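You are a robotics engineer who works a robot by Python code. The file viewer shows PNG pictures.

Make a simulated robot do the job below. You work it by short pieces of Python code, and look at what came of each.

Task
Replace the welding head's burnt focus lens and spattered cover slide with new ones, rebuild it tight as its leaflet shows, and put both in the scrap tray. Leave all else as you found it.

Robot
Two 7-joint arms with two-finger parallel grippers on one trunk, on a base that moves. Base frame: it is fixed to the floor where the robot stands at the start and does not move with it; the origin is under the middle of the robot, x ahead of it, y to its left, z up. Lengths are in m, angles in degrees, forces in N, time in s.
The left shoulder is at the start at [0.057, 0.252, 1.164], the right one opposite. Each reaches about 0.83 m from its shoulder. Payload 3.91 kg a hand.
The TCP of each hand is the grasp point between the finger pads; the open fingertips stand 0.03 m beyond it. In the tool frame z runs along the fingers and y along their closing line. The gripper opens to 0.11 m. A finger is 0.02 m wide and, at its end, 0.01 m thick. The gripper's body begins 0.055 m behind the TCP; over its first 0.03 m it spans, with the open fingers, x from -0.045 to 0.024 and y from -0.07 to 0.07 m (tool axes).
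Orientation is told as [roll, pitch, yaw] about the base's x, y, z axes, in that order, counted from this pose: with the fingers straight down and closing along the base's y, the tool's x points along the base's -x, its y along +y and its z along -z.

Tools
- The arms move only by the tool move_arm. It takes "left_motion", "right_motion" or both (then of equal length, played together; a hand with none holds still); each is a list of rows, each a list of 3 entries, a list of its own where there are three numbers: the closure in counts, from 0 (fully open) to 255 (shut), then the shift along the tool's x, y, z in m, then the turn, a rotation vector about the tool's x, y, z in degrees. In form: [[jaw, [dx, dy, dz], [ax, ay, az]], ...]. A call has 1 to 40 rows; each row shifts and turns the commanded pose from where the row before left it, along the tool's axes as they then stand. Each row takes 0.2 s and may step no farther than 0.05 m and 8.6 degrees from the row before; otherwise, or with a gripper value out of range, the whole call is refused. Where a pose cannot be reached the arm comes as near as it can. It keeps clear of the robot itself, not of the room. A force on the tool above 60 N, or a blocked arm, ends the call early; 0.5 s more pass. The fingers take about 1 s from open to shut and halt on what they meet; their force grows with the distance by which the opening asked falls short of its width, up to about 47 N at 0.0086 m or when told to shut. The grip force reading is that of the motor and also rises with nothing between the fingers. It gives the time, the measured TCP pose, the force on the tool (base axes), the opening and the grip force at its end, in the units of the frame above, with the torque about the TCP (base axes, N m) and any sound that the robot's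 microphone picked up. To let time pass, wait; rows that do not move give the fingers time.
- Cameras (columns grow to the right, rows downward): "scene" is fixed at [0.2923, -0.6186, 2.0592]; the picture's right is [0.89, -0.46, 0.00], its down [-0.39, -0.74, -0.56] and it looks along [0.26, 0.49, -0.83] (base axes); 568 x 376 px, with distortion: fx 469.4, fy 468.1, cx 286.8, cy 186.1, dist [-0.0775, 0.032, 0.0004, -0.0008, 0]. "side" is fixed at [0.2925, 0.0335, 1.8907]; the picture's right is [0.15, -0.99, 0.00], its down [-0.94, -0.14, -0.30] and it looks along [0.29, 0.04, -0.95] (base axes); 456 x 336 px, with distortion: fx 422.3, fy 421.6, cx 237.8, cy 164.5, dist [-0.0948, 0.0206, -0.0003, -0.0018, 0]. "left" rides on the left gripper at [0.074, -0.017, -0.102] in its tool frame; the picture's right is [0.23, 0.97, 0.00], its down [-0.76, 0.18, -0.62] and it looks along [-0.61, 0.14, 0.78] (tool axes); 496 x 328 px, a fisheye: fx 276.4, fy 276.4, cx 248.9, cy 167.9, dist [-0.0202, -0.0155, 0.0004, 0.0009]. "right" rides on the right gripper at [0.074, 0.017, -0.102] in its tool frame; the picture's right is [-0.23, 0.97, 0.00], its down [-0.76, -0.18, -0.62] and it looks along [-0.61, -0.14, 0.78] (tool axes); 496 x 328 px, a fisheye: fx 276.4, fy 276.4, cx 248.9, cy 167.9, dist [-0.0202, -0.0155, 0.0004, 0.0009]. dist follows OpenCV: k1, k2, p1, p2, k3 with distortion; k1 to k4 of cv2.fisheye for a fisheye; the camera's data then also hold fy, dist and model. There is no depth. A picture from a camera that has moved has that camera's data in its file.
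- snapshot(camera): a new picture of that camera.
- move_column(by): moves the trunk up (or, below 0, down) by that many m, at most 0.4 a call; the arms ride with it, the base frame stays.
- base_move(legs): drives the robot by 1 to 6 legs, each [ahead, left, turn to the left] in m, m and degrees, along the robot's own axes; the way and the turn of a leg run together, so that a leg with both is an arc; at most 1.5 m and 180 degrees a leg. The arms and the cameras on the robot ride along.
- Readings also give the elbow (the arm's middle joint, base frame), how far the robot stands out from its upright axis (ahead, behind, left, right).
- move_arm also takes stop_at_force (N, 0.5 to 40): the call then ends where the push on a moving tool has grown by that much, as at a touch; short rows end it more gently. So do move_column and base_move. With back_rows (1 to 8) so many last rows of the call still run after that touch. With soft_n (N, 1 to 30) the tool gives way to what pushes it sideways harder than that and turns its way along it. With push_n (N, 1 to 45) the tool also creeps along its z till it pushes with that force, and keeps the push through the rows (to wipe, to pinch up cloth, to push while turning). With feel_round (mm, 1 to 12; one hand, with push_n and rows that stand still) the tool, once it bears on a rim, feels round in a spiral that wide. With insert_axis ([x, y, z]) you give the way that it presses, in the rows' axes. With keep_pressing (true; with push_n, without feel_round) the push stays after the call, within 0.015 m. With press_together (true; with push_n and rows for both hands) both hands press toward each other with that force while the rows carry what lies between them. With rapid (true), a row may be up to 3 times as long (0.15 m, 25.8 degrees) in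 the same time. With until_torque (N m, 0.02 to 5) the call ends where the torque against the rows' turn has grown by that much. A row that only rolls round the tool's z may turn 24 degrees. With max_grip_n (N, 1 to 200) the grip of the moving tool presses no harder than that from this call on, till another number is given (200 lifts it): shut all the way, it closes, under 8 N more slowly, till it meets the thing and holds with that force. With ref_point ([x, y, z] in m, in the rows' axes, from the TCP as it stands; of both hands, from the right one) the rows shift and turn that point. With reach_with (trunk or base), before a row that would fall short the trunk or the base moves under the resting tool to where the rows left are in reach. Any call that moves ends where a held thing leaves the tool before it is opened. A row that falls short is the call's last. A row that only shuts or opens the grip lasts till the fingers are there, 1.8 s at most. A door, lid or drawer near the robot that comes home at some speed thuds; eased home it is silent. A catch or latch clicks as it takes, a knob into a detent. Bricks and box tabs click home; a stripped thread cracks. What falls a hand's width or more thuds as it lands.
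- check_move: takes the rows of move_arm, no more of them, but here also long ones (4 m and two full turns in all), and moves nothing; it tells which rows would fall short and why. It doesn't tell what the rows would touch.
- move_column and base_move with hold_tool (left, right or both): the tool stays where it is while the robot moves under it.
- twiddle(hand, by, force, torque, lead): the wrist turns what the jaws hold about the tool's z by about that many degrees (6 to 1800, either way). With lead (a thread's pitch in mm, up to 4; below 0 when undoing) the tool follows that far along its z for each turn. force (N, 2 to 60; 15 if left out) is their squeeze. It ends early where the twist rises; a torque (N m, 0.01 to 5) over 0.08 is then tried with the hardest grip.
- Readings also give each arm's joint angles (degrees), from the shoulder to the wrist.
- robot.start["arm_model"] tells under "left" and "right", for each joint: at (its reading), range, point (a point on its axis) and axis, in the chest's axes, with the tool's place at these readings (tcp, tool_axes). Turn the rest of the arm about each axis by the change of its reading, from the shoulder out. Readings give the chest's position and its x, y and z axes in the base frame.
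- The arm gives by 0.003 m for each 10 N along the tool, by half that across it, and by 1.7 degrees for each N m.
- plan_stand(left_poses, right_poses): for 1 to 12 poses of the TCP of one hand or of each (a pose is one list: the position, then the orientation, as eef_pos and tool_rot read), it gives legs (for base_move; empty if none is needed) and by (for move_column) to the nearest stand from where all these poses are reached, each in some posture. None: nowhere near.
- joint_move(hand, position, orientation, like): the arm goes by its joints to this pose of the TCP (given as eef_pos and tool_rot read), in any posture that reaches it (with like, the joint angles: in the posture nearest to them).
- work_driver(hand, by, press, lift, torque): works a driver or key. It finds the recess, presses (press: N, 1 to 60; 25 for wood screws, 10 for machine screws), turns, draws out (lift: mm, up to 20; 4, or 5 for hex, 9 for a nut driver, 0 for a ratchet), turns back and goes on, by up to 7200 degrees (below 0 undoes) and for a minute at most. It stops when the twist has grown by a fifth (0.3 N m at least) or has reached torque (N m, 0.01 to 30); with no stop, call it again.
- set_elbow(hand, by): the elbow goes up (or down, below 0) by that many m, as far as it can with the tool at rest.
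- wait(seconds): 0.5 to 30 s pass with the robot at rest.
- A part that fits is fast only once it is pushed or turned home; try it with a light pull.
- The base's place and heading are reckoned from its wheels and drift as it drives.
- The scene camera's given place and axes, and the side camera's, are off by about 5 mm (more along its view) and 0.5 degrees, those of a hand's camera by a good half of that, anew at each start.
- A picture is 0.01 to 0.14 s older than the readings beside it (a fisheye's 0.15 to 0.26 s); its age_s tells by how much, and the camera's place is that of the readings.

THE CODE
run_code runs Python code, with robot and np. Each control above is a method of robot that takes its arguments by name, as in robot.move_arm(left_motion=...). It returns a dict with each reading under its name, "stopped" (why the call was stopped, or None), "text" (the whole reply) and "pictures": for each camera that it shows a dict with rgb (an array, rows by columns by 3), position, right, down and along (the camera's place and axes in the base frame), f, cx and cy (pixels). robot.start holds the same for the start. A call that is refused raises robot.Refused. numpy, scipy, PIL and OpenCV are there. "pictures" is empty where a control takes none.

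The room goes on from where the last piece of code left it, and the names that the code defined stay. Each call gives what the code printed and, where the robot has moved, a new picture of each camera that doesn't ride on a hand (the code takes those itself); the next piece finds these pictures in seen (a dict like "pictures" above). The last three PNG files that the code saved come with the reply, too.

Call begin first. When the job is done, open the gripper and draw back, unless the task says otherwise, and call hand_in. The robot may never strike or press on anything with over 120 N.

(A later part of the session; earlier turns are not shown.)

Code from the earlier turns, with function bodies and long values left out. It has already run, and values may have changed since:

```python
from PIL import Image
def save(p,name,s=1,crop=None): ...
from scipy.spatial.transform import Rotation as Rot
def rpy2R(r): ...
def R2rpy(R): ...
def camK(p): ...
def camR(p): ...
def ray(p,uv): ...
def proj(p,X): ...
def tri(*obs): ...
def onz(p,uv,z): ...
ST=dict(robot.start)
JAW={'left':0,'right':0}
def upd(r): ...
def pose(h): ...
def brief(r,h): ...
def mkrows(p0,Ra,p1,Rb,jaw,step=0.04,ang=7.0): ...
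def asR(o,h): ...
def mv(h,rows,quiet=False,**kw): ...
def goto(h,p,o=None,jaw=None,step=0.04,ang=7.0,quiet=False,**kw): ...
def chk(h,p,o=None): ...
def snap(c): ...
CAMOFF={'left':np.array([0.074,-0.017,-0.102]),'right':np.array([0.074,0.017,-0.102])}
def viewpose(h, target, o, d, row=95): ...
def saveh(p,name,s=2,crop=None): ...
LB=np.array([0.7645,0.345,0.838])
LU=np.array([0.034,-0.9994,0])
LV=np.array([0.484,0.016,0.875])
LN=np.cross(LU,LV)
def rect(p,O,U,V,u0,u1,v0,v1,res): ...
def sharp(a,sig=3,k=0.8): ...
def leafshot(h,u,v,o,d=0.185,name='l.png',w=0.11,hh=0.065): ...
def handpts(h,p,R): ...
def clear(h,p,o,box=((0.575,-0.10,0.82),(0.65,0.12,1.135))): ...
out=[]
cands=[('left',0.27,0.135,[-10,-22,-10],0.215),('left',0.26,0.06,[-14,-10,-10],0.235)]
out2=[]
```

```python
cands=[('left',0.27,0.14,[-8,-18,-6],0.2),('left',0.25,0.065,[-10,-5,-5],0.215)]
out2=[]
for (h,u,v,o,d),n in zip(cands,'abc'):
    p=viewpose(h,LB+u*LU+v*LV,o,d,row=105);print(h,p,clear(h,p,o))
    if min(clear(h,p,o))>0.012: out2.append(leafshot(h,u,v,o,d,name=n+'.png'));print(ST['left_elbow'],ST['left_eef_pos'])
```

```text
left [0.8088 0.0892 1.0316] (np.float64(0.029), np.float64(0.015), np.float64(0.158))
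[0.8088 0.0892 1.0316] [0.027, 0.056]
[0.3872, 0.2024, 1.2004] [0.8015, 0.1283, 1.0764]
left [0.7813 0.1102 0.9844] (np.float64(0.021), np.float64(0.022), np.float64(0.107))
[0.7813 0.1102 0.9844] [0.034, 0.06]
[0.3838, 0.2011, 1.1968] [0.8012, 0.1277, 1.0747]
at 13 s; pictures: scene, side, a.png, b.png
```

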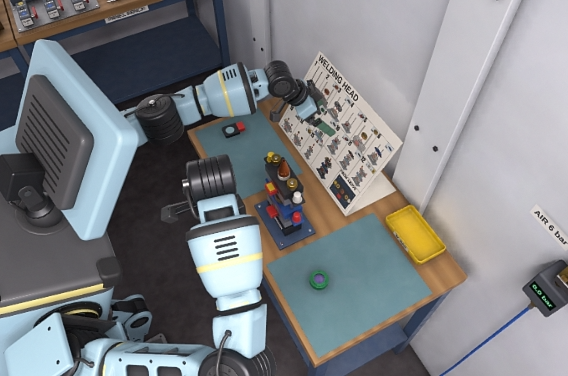

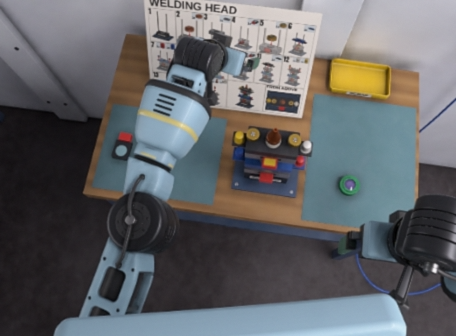

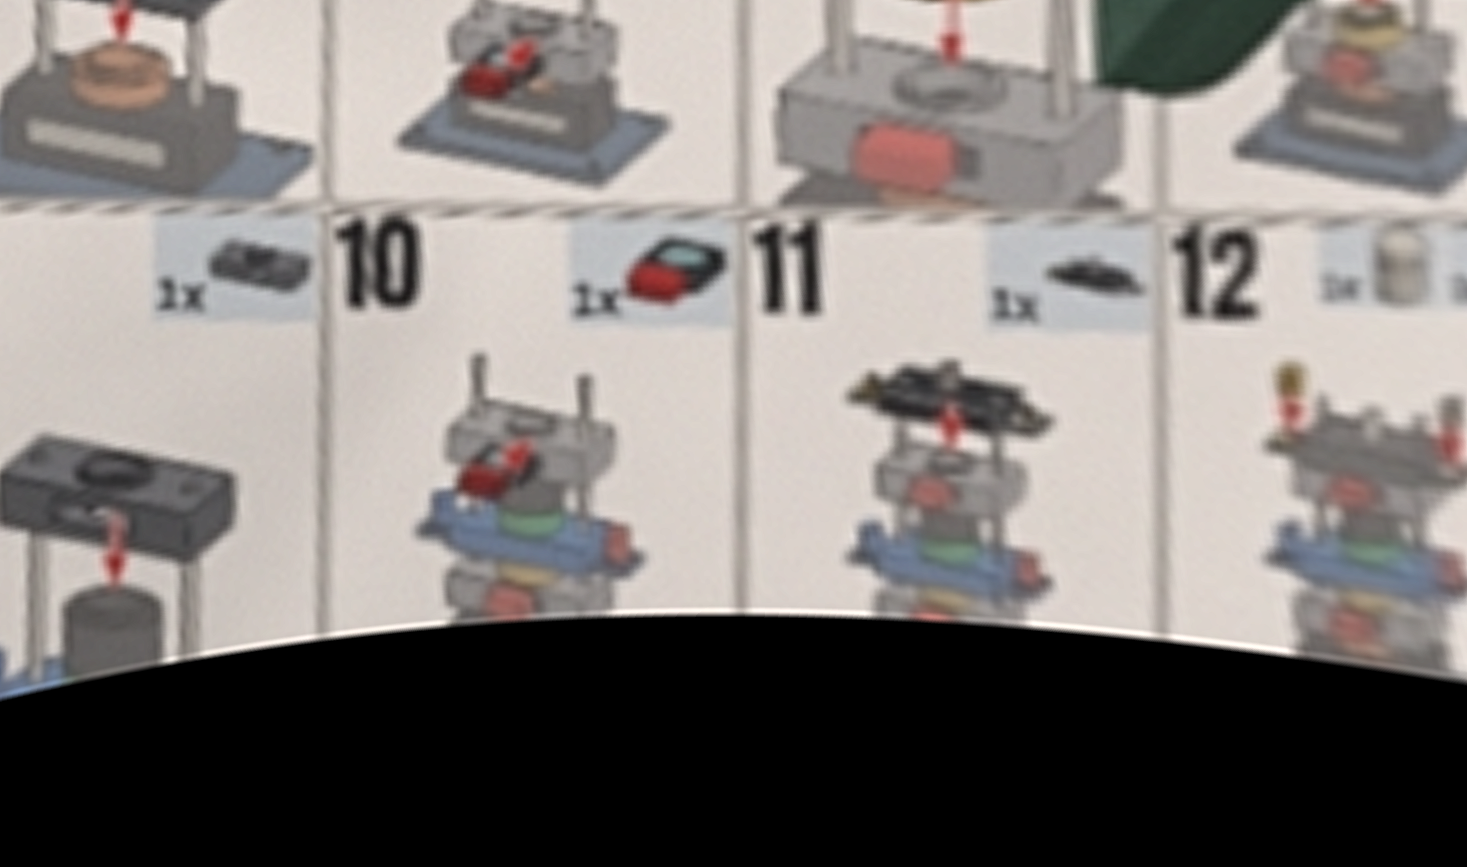

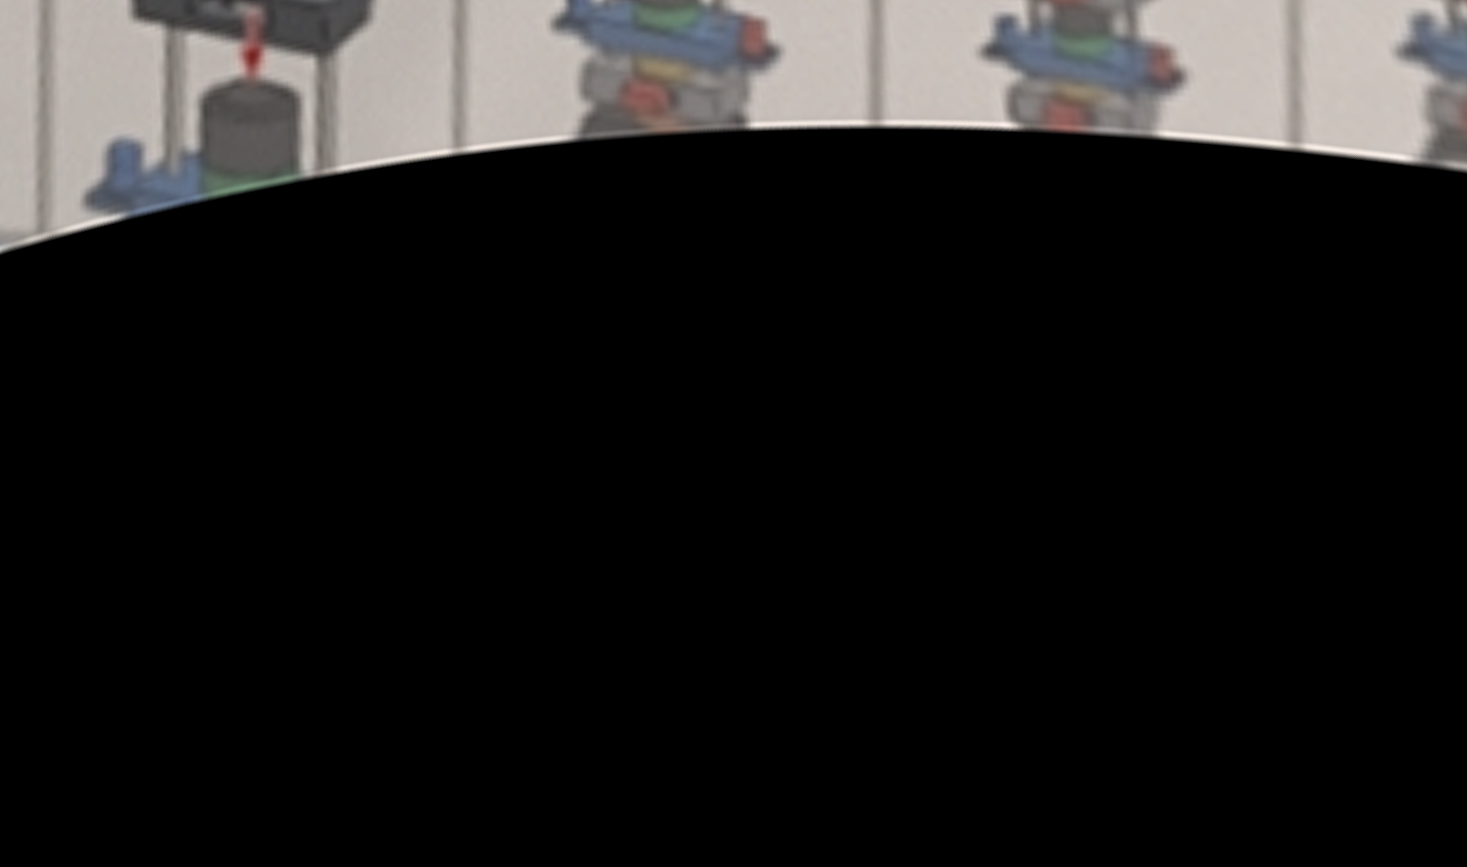

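```python
print(ST['left_eef_pos'],ST['left_tool_rot'],ST['left_joint angles'])
chk('left',[0.8088,0.0892,1.0316],[-8,-18,-6])
def goto(h,p,o=None,jaw=None,step=0.04,ang=7.0,quiet=False,**kw):
    p0,Ra=pose(h);Rb=asR(o,h)
    rows=mkrows(p0,Ra,np.array(p,float),Rb,JAW[h] if jaw is None else jaw,step,ang)
    while rows:
        r=mv(h,rows[:40],quiet,**kw);rows=rows[40:]
        if r['stopped']:break
    p1,R1=pose(h);e=np.linalg.norm(p1-p);ea=np.degrees(Rot.from_matrix(R1.T@Rb).magnitude())
    if quiet and not r['stopped'] and (e>0.006 or ea>2 or 'sound' in r['text'] or 'short' in r['text']): print('OFF',round(e,4),round(ea,1));brief(r,h)
    return r
goto('left',[0.74,0.24,1.12],[0,-38,-8])
r=goto('left',[0.5,0.27,1.15],[0,-10,0]);print(r['text'])
```

```text
[0.8012, 0.1277, 1.0747] [-3.8, -37.6, -11.9] [118.4, -3.3, -79.3, 9.4, 84.6, -58.6, -1.6]
CHK left [0.8088, 0.0892, 1.0316] left hand would fall short: row 1, 2, 3 (row 1: the arm is stretched; short by 0.019 m and 7.0 degrees; no clear posture reaches the last pose from here; it does with the base 0.2 m ahead and 0.0 to the left; with reach_with the robot looks for a place from which the rows are in reach)
t=14.9 left pos=[0.7409 0.2406 1.121 ] rot=[-0.1, -38.0, -8.0] F=[-0.1, -0.5, 0.1] T=[0.02, 0.0, -0.03] open=0.1101 grip=0.0 stop=None
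   | left joints allow a turn about the tool's z of: [200.0, -150.0]
t=16.8 left pos=[0.4985 0.2694 1.1481] rot=[0.1, -10.1, 0.1] F=[-0.5, 0.9, -0.9] T=[0.02, 0.03, 0.03] open=0.1101 grip=0.1 stop=None
   | left joints allow a turn about the tool's z of: [220.0, -120.0]
time: 16.8
left_eef_pos: [0.4985, 0.2694, 1.1481]
left_tool_rot: [0.1, -10.1, 0.1]
left_force: [-0.5, 0.9, -0.9]
left_ft_torque: [0.02, 0.03, 0.03]
left_opening: 0.1101
left_grip_force: 0.1
left_joint angles: [130.0, 51.1, -81.8, 103.5, 96.8, -101.8, 53.4]
left_elbow: [0.2813, 0.4946, 1.2336]
right_eef_pos: [0.392, -0.1807, 1.2417]
right_tool_rot: [0.0, 0.0, 0.1]
right_force: [-0.2, 0.3, 0.0]
right_ft_torque: [0.02, -0.02, 0.0]
right_opening: 0.1101
right_grip_force: 0.0
right_joint angles: [138.1, 39.2, -71.9, 106.0, -60.1, 114.9, -103.3]
right_elbow: [0.3048, -0.4415, 1.2904]
left joints allow a turn about the tool's z of: [220.0, -120.0]
trunk travel left (down, up): [-0.425, 0.089]
robot x, y, heading: [0.0006, 0.0004, -0.0]
stands out: [0.533, 0.28, 0.564, 0.513]
chest position: [0.0378, 0.0003, 1.1739]
chest axes: [[0.9148, 0.0, -0.404], [0.0, 1.0, 0.0], [0.404, 0.0, 0.9148]]
at 17 s; pictures: scene, side
```

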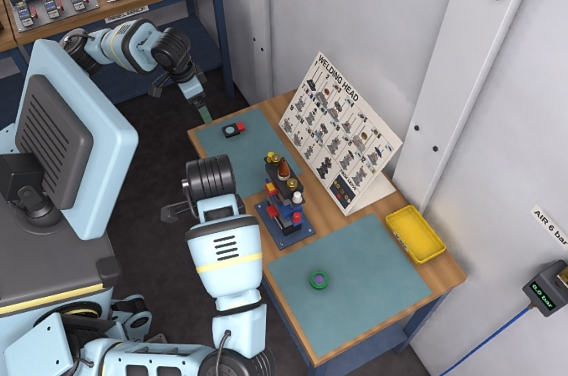

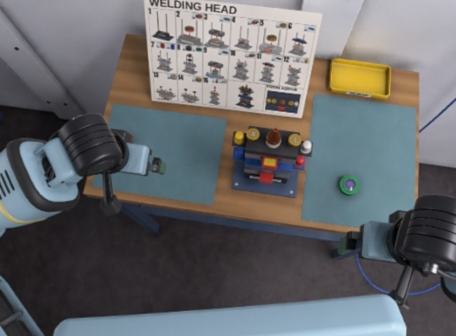

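```python
for T,o,d in [([0.58,0.008,1.04],[0,-45,-20],0.24),([0.58,0.008,0.94],[0,-50,-20],0.24)]:
    p=viewpose('left',T,o,d,row=100);print(p,clear('left',p,o));chk('left',p,o)
```

```text
[0.4855 0.0364 1.106 ] (np.float64(0.035), np.float64(0.322), np.float64(0.248))
CHK left [0.4855 0.0364 1.106 ] every row is in reach
[0.4804 0.0382 0.9971] (np.float64(0.039), np.float64(0.273), np.float64(0.141))
CHK left [0.4804 0.0382 0.9971] every row is in reach
at 17 s; pictures: scene, side
```

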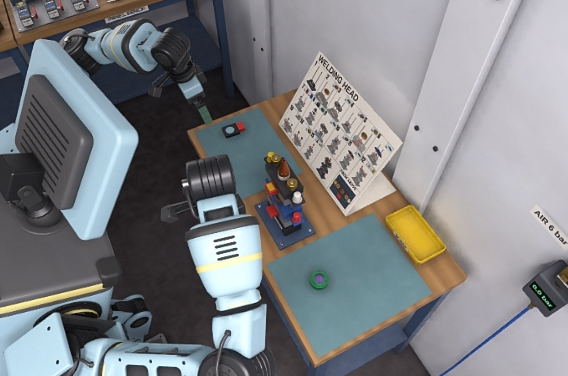

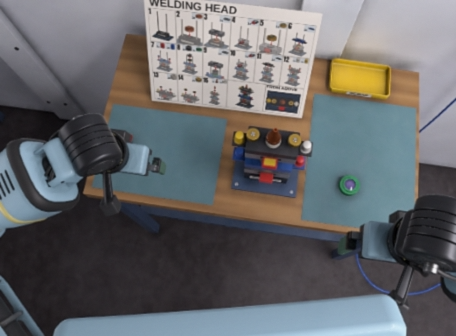

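```python
goto('right',[0.40,-0.30,1.22],[0,0,0],quiet=True)
goto('left',[0.47,0.15,1.12],[0,-45,-10],quiet=True)
goto('left',[0.485,0.02,1.106],[0,-45,-12],quiet=True);robot.wait(seconds=0.5)
B1=snap('left');saveh(B1,'a.png',5,(110,0,390,210))
goto('left',[0.48,0.02,1.0],[0,-55,-12],quiet=True);robot.wait(seconds=0.5)
B2=snap('left');saveh(B2,'b.png',5,(110,0,390,210))
```

```text
at 23 s; pictures: scene, side, a.png, b.png
```

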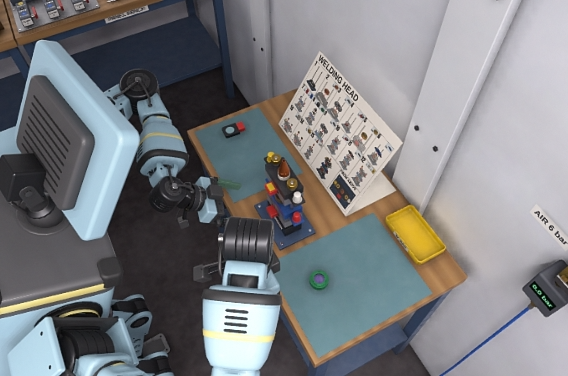

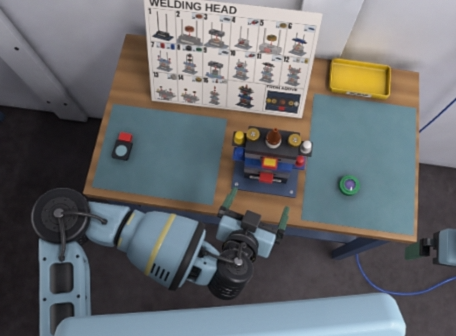

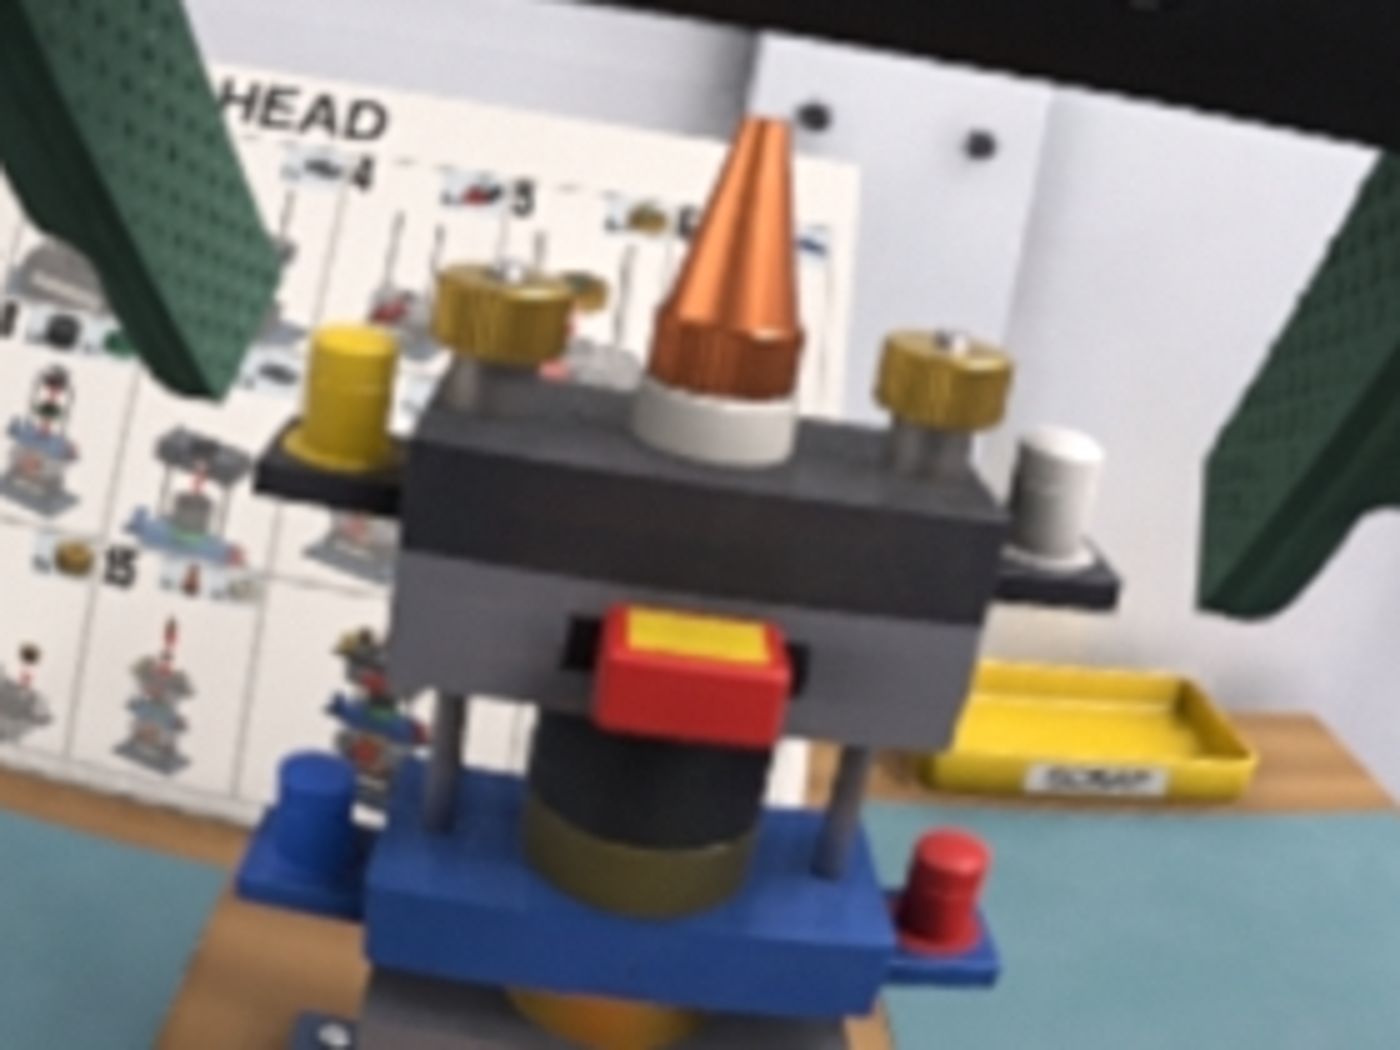

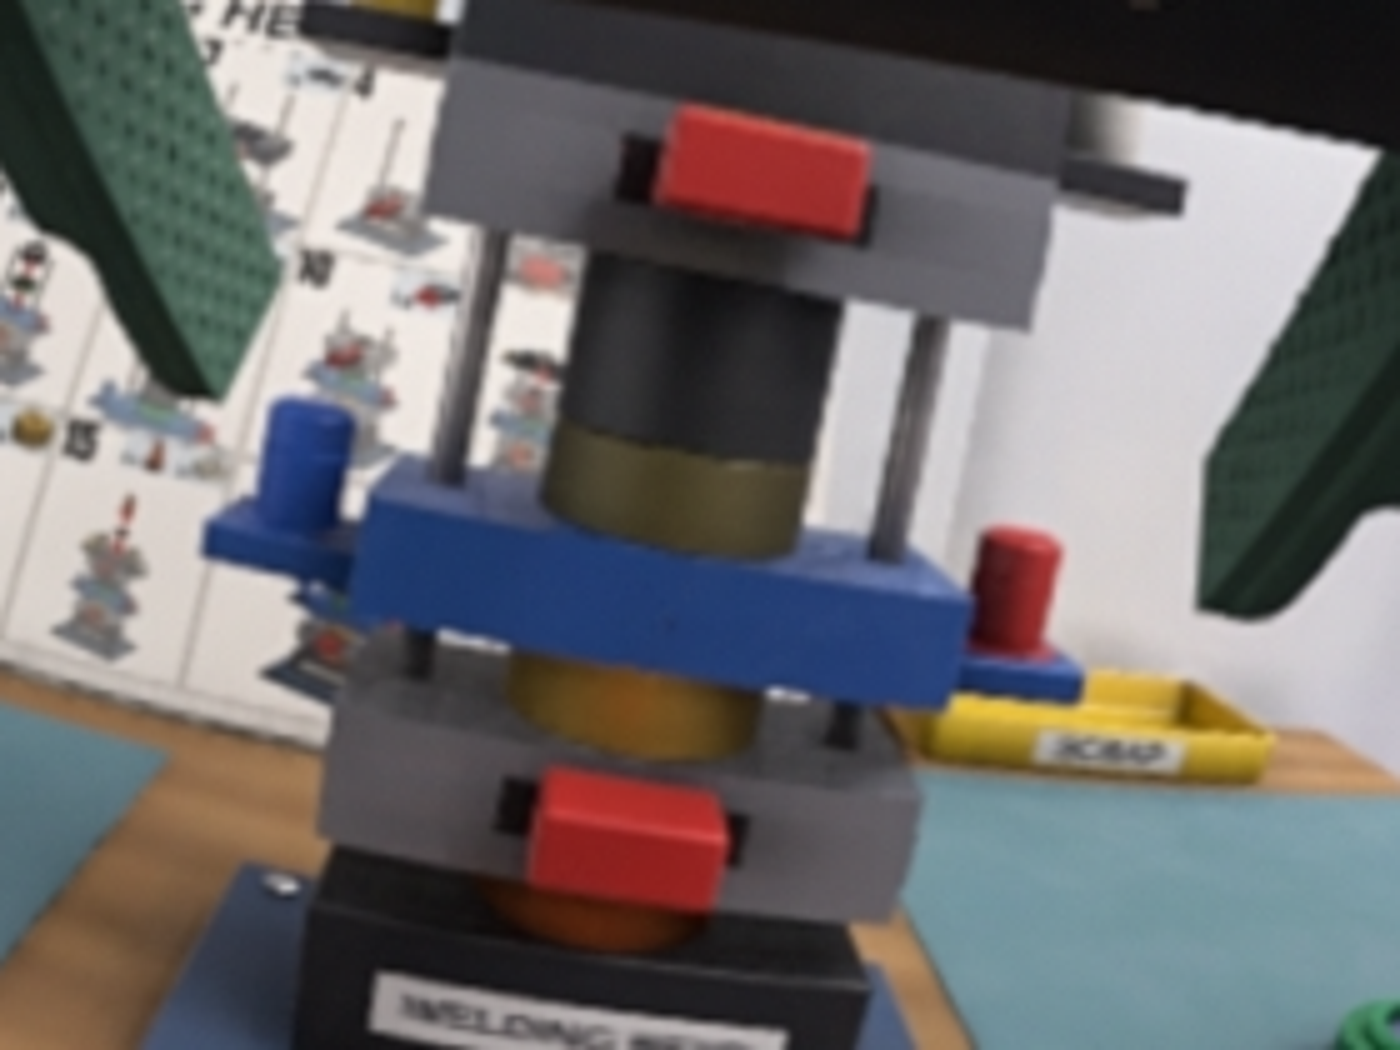

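```python
goto('left',[0.44,0.15,1.10],[0,-40,-8],quiet=True)
goto('left',[0.40,0.30,1.15],[0,0,0],quiet=True)
r=goto('right',[0.38,-0.32,1.10],[15,25,0]);robot.wait(seconds=0.5)
C1=snap('right');saveh(C1,'a.png',2.5)
for x in (0.28,0.35,0.42):
    print(x,[np.round(proj(C1,[x,y,z])) for y,z in[(0,0.2),(0,0.6)]])
print(robot.plan_stand(right_poses=[[0.61,-0.04,1.09,0,0,0],[0.61,0.058,1.09,0,0,0],[0.61,0.0,1.25,0,0,0],[0.7,-0.2,0.86,0,0,0]],left_poses=[[0.61,0.058,1.09,0,0,0],[0.61,0.39,0.86,0,0,0]])['text'])
```

```text
t=27.7 right pos=[ 0.3786 -0.3191  1.1014] rot=[15.0, 24.9, -0.1] F=[0.3, 0.1, -0.4] T=[-0.01, 0.0, 0.0] open=0.1101 grip=0.0 stop=None
   | right joints allow a turn about the tool's z of: [310.0, -40.0]
0.28 [array([287.,  72.]), array([330.,  48.])]
0.35 [array([293.,  89.]), array([339.,  75.])]
0.42 [array([299., 106.]), array([347., 101.])]
legs: [[0.15, 0.075, 0.0]]
by: 0.0
at 28 s; pictures: scene, side, a.png
```

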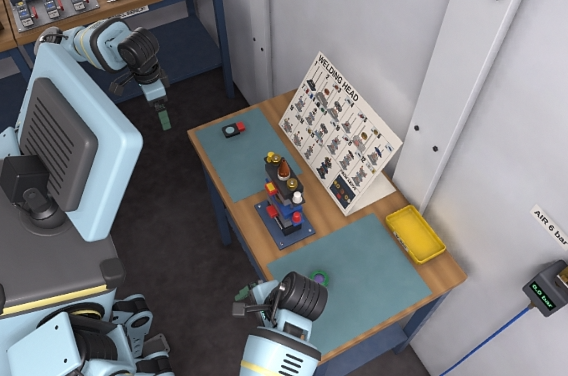

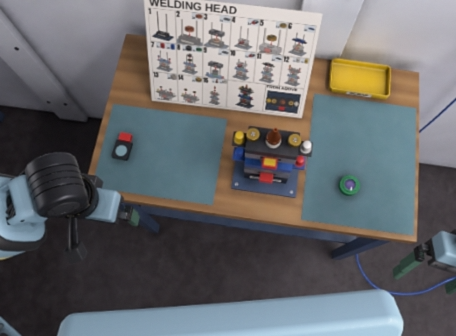

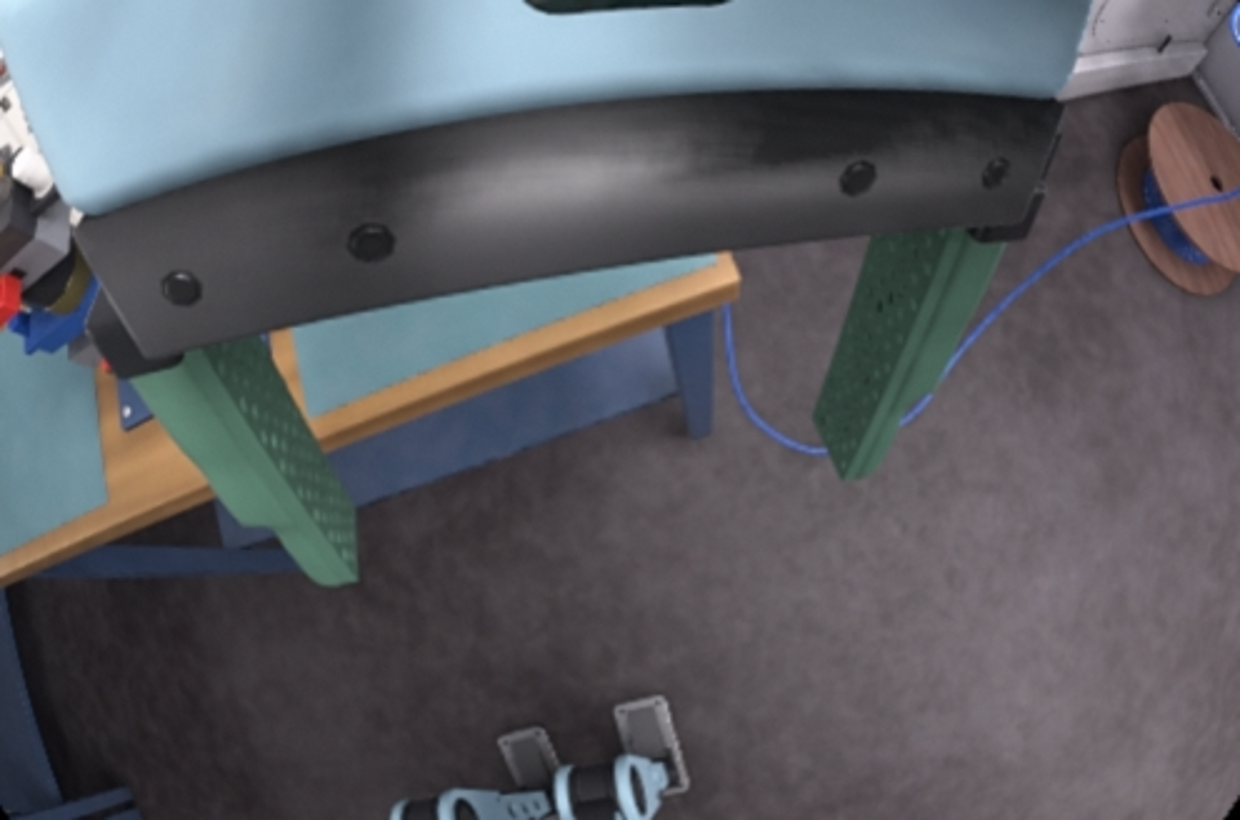

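```python
goto('right',[0.40,-0.30,1.18],[0,0,0],quiet=True)
r=upd(robot.base_move(legs=[[0.14,0.0,0.0]]));print(r['text'])
```

```text
time: 31.5
left_eef_pos: [0.5394, 0.3, 1.1532]
left_tool_rot: [0.1, 0.1, 0.1]
left_force: [-0.8, 0.1, 0.1]
left_ft_torque: [0.02, -0.03, 0.02]
left_opening: 0.1101
left_grip_force: 0.1
left_joint angles: [139.3, 61.6, -84.9, 115.9, 113.1, -108.4, 58.7]
left_elbow: [0.3653, 0.5334, 1.2351]
right_eef_pos: [0.541, -0.3019, 1.1807]
right_tool_rot: [0.0, 0.0, 0.0]
right_force: [-0.1, -0.4, 0.4]
right_ft_torque: [-0.01, -0.01, 0.02]
right_opening: 0.1101
right_grip_force: 0.0
right_joint angles: [147.0, 60.2, -90.0, 112.4, -63.6, 109.0, -123.2]
right_elbow: [0.3636, -0.5256, 1.2588]
trunk travel left (down, up): [-0.418, 0.096]
robot x, y, heading: [0.1365, -0.0004, 0.1]
stands out: [0.451, 0.283, 0.599, 0.593]
chest position: [0.1808, 0.0004, 1.1642]
chest axes: [[0.9076, 0.0014, -0.4199], [-0.0016, 1.0, 0.0], [0.4199, 0.0007, 0.9076]]
at 31 s; pictures: scene, side
```

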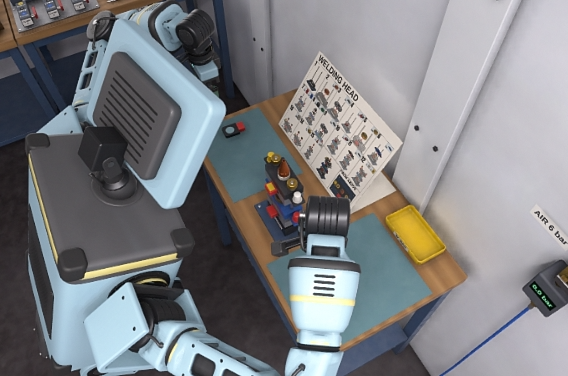

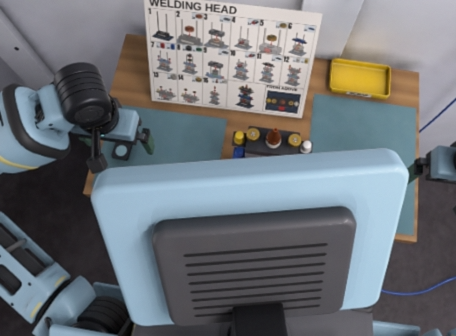

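```python
cands=[('right',0.355,0.19,[5,-30,10],0.2),('right',0.335,0.135,[8,-18,6],0.2),('right',0.325,0.06,[10,-5,5],0.215)]
for (h,u,v,o,d),n in zip(cands,'abc'):
    p=viewpose(h,LB+u*LU+v*LV,o,d,row=105);print(h,p,clear(h,p,o))
goto('right',[0.74,-0.2,1.17],[5,-25,8],quiet=True)
print(ST['right_elbow'])
for (h,u,v,o,d),n in zip(cands,'abc'):
    p=viewpose(h,LB+u*LU+v*LV,o,d,row=105);chk(h,p,o)
```

```text
right [ 0.8221 -0.0192  1.0671] (np.float64(0.029), np.float64(0.021), np.float64(0.199))
right [0.8086 0.0006 1.0272] (np.float64(0.029), np.float64(0.019), np.float64(0.153))
right [0.7815 0.0072 0.98  ] (np.float64(0.021), np.float64(0.026), np.float64(0.102))
[0.4574, -0.44, 1.2646]
CHK right [ 0.8221 -0.0192  1.0671] every row is in reach
CHK right [0.8086 0.0006 1.0272] every row is in reach
CHK right [0.7815 0.0072 0.98  ] every row is in reach
at 33 s; pictures: scene, side
```

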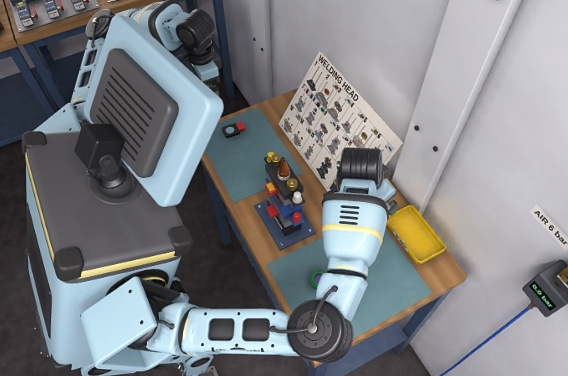

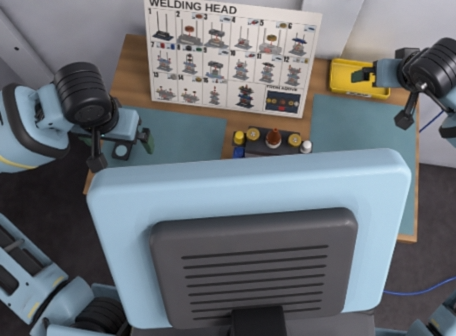

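```python
goto('right',[0.81,-0.13,1.12],[5,-28,10],quiet=True)
out3=[]
for (h,u,v,o,d),n in zip(cands,'abc'):
    out3.append(leafshot(h,u,v,o,d,name=n+'.png'));print(ST['right_elbow'],ST['right_eef_pos'],ST['right_force'])
```

```text
[ 0.8221 -0.0192  1.0671] [0.059, 0.033]
[0.528, -0.2827, 1.2187] [0.8255, -0.0207, 1.0644] [0.1, 0.5, -1.0]
[0.8086 0.0006 1.0272] [0.052, 0.031]
[0.5311, -0.2442, 1.1972] [0.8067, 0.0009, 1.0287] [0.4, -0.1, -0.1]
[0.7815 0.0072 0.98  ] [0.057, 0.038]
[0.5338, -0.2238, 1.1719] [0.7837, 0.0054, 0.9788] [-0.3, -0.1, -0.5]
at 39 s; pictures: scene, side, a.png, b.png, c.png
```

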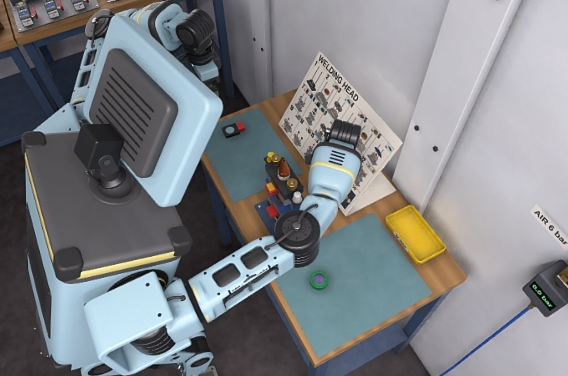

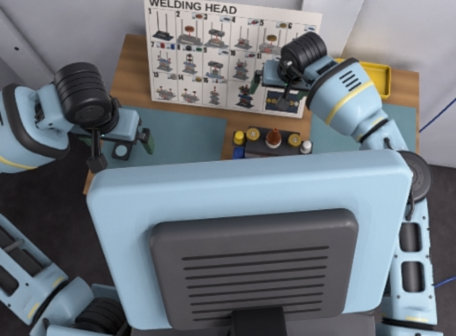

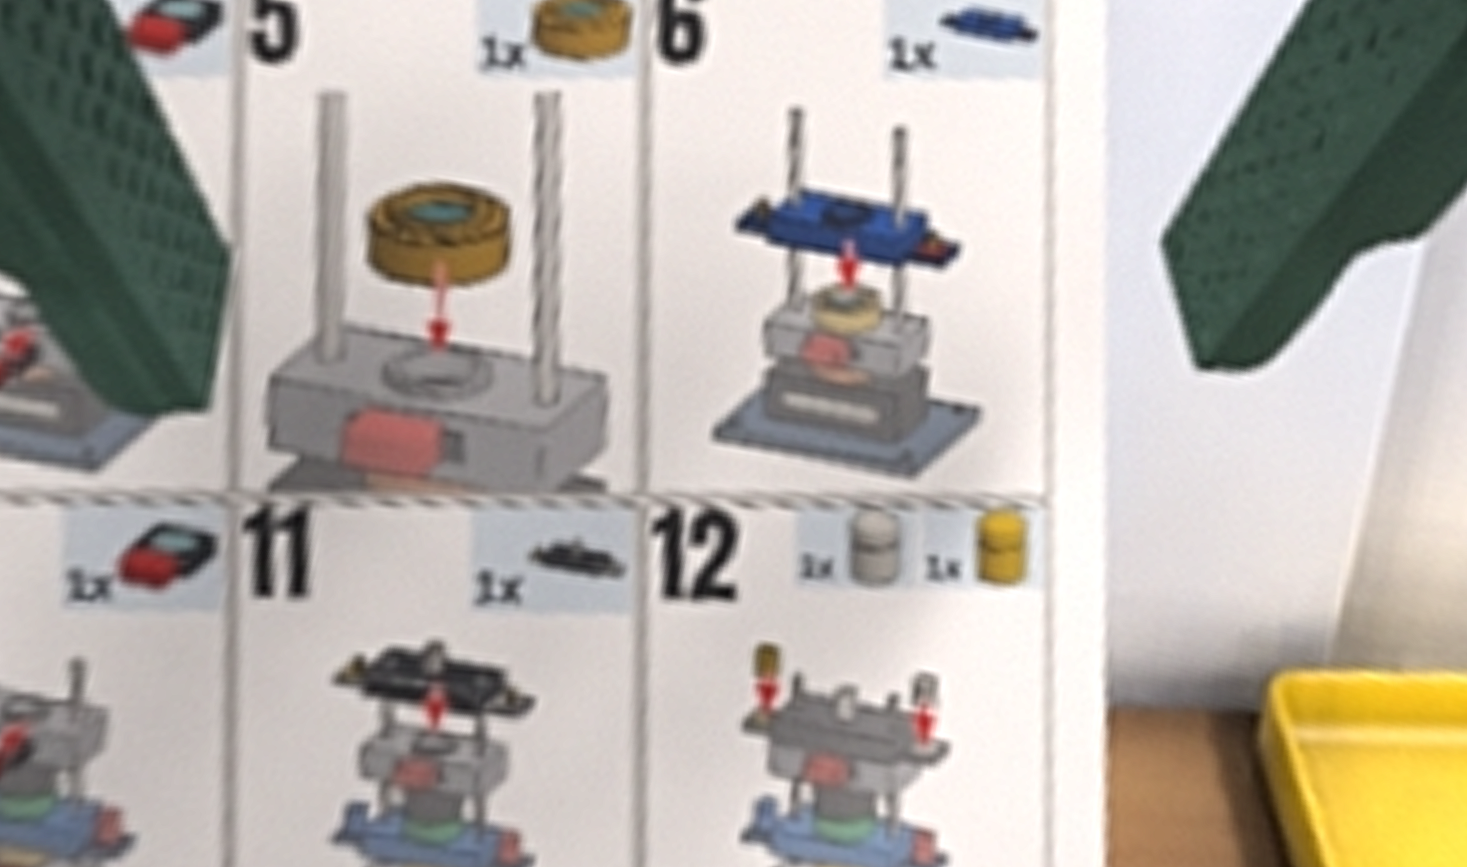

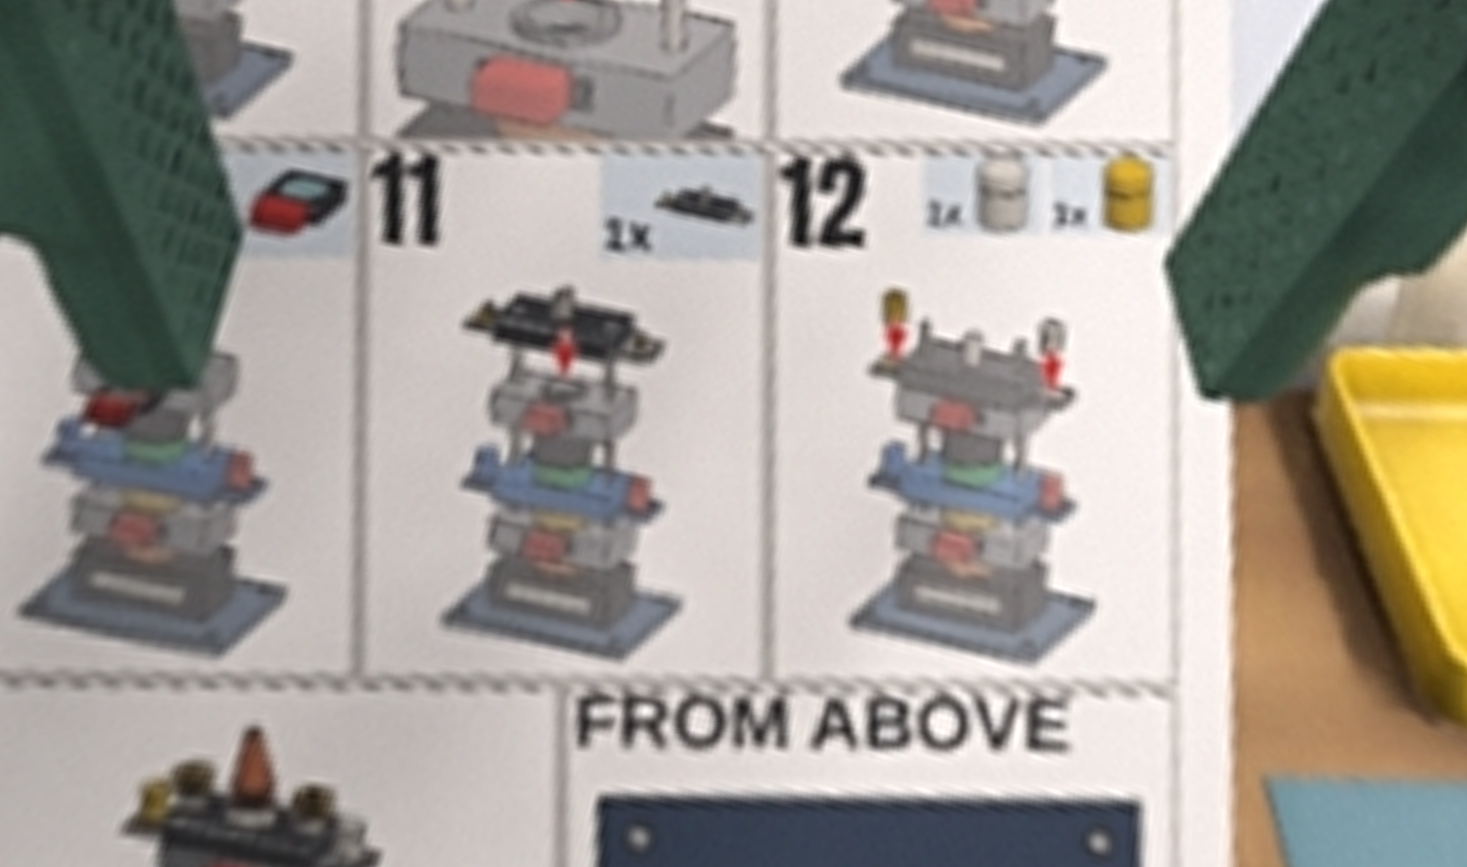

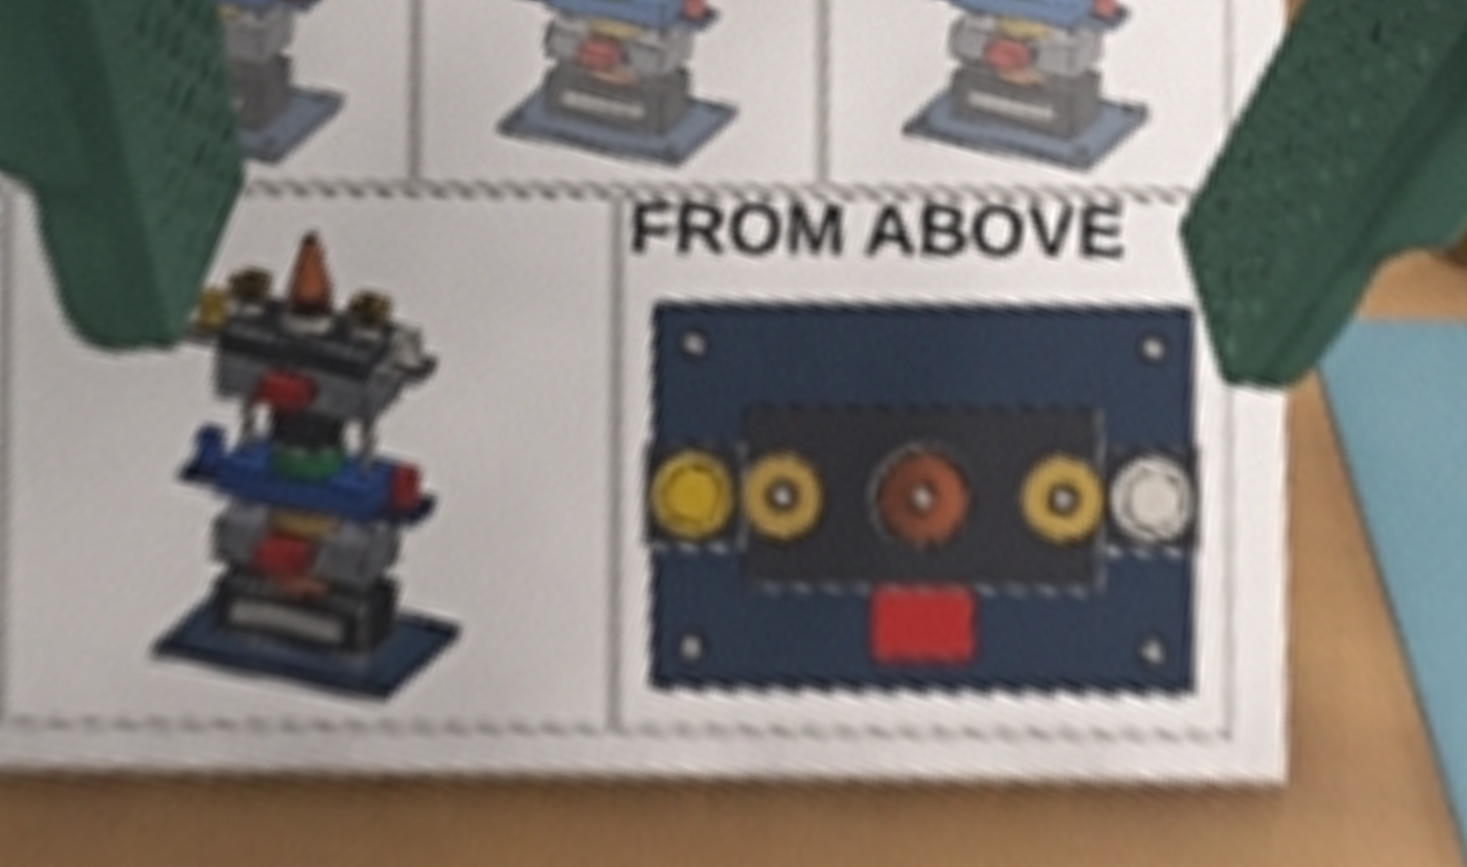

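```python
goto('right',[0.81,-0.01,1.06],[8,-18,6],quiet=True)
goto('right',[0.80,-0.15,1.14],[5,-20,5],quiet=True)
goto('right',[0.66,-0.15,1.22],[0,0,0],quiet=True)
def shot(h,wait=0.6):
    upd(robot.wait(seconds=wait));A=snap(h);A['tcp'],A['R']=pose(h);A['hand']=h;return A
V=[]
for p,o in [([0.60,0.0,1.18],[0,0,0]),([0.61,0.0,1.18],[0,0,60]),([0.61,0.0,1.18],[0,0,-45]),([0.61,0.0,1.18],[0,0,-90])]:
    r=goto('right',p,o,ang=8);V.append(shot('right'))
def sheet(Vs,name,crop=(110,0,390,210),s=2.6,cols=2):
    ims=[Image.fromarray(v['rgb']).crop(crop).resize((int((crop[2]-crop[0])*s),int((crop[3]-crop[1])*s)),Image.BICUBIC).rotate(180) for v in Vs]
    w,h=ims[0].size;rows=(len(ims)+cols-1)//cols
    o=Image.new('RGB',(w*cols,h*rows))
    for i,m in enumerate(ims):o.paste(m,((i%cols)*w,(i//cols)*h))
    o.save(name)
sheet(V,'a.png')
```

```text
t=43.6 right pos=[ 0.5992 -0.0008  1.1818] rot=[0.0, 0.2, 0.2] F=[-0.1, 0.3, 0.3] T=[0.02, 0.01, -0.03] open=0.1101 grip=0.1 stop=None
   | right joints allow a turn about the tool's z of: [300.0, -70.0]
t=46.1 right pos=[ 0.6107 -0.002   1.1793] rot=[0.3, 0.1, 59.7] F=[0.0, 0.1, 0.5] T=[0.03, -0.01, 0.02] open=0.1101 grip=0.1 stop=None
   | right joints allow a turn about the tool's z of: [360.0, -10.0]
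t=49.9 right pos=[0.611  0.0007 1.1796] rot=[0.0, -0.1, -44.9] F=[0.6, -0.4, 0.1] T=[0.0, 0.01, 0.0] open=0.1101 grip=0.1 stop=None
   | right joints allow a turn about the tool's z of: [250.0, -110.0]
t=52.1 right pos=[0.6097 0.0001 1.1796] rot=[0.2, 0.3, -90.4] F=[-0.6, 0.0, -0.5] T=[0.01, 0.05, 0.03] open=0.1101 grip=0.1 stop=None
   | right joints allow a turn about the tool's z of: [210.0, -160.0]
at 53 s; pictures: scene, side, a.png
```

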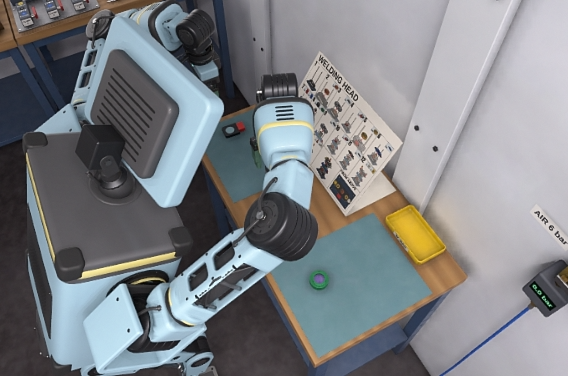

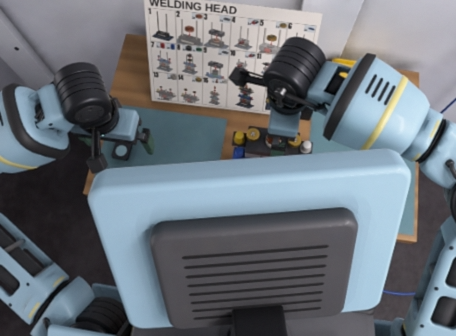

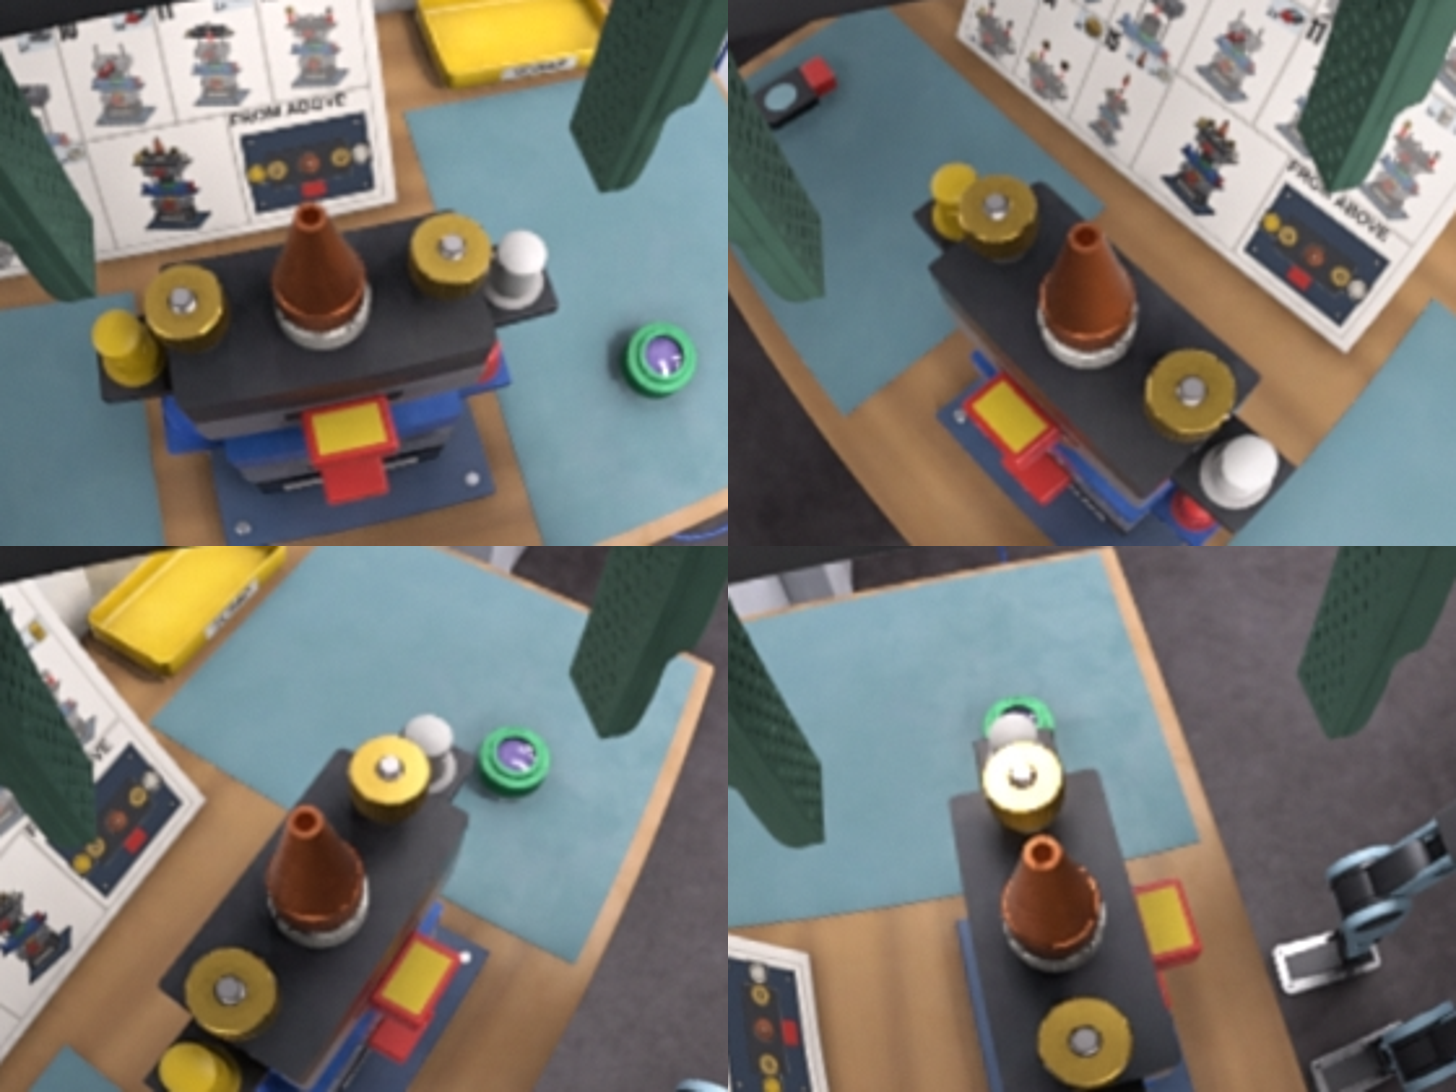

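```python
for p,o in [([0.61,0.0,1.18],[0,0,-140]),([0.61,0.0,1.18],[0,0,-180])]:
    r=goto('right',p,o,ang=8,quiet=True);V.append(shot('right'))
goto('right',[0.61,0,1.19],[0,0,-90],quiet=True);goto('right',[0.60,0,1.19],[0,0,0],quiet=True)
for p,o in [([0.56,-0.02,1.15],[0,-28,10]),([0.60,-0.05,1.19],[28,0,10])]:
    print(clear('right',p,o))
    r=goto('right',p,o,ang=8,quiet=True);V.append(shot('right'))
sheet(V[4:],'a.png')
```

```text
(np.float64(-0.012), np.float64(0.296), np.float64(0.287))
(np.float64(-0.012), np.float64(0.281), np.float64(0.296))
at 67 s; pictures: scene, side, a.png
```

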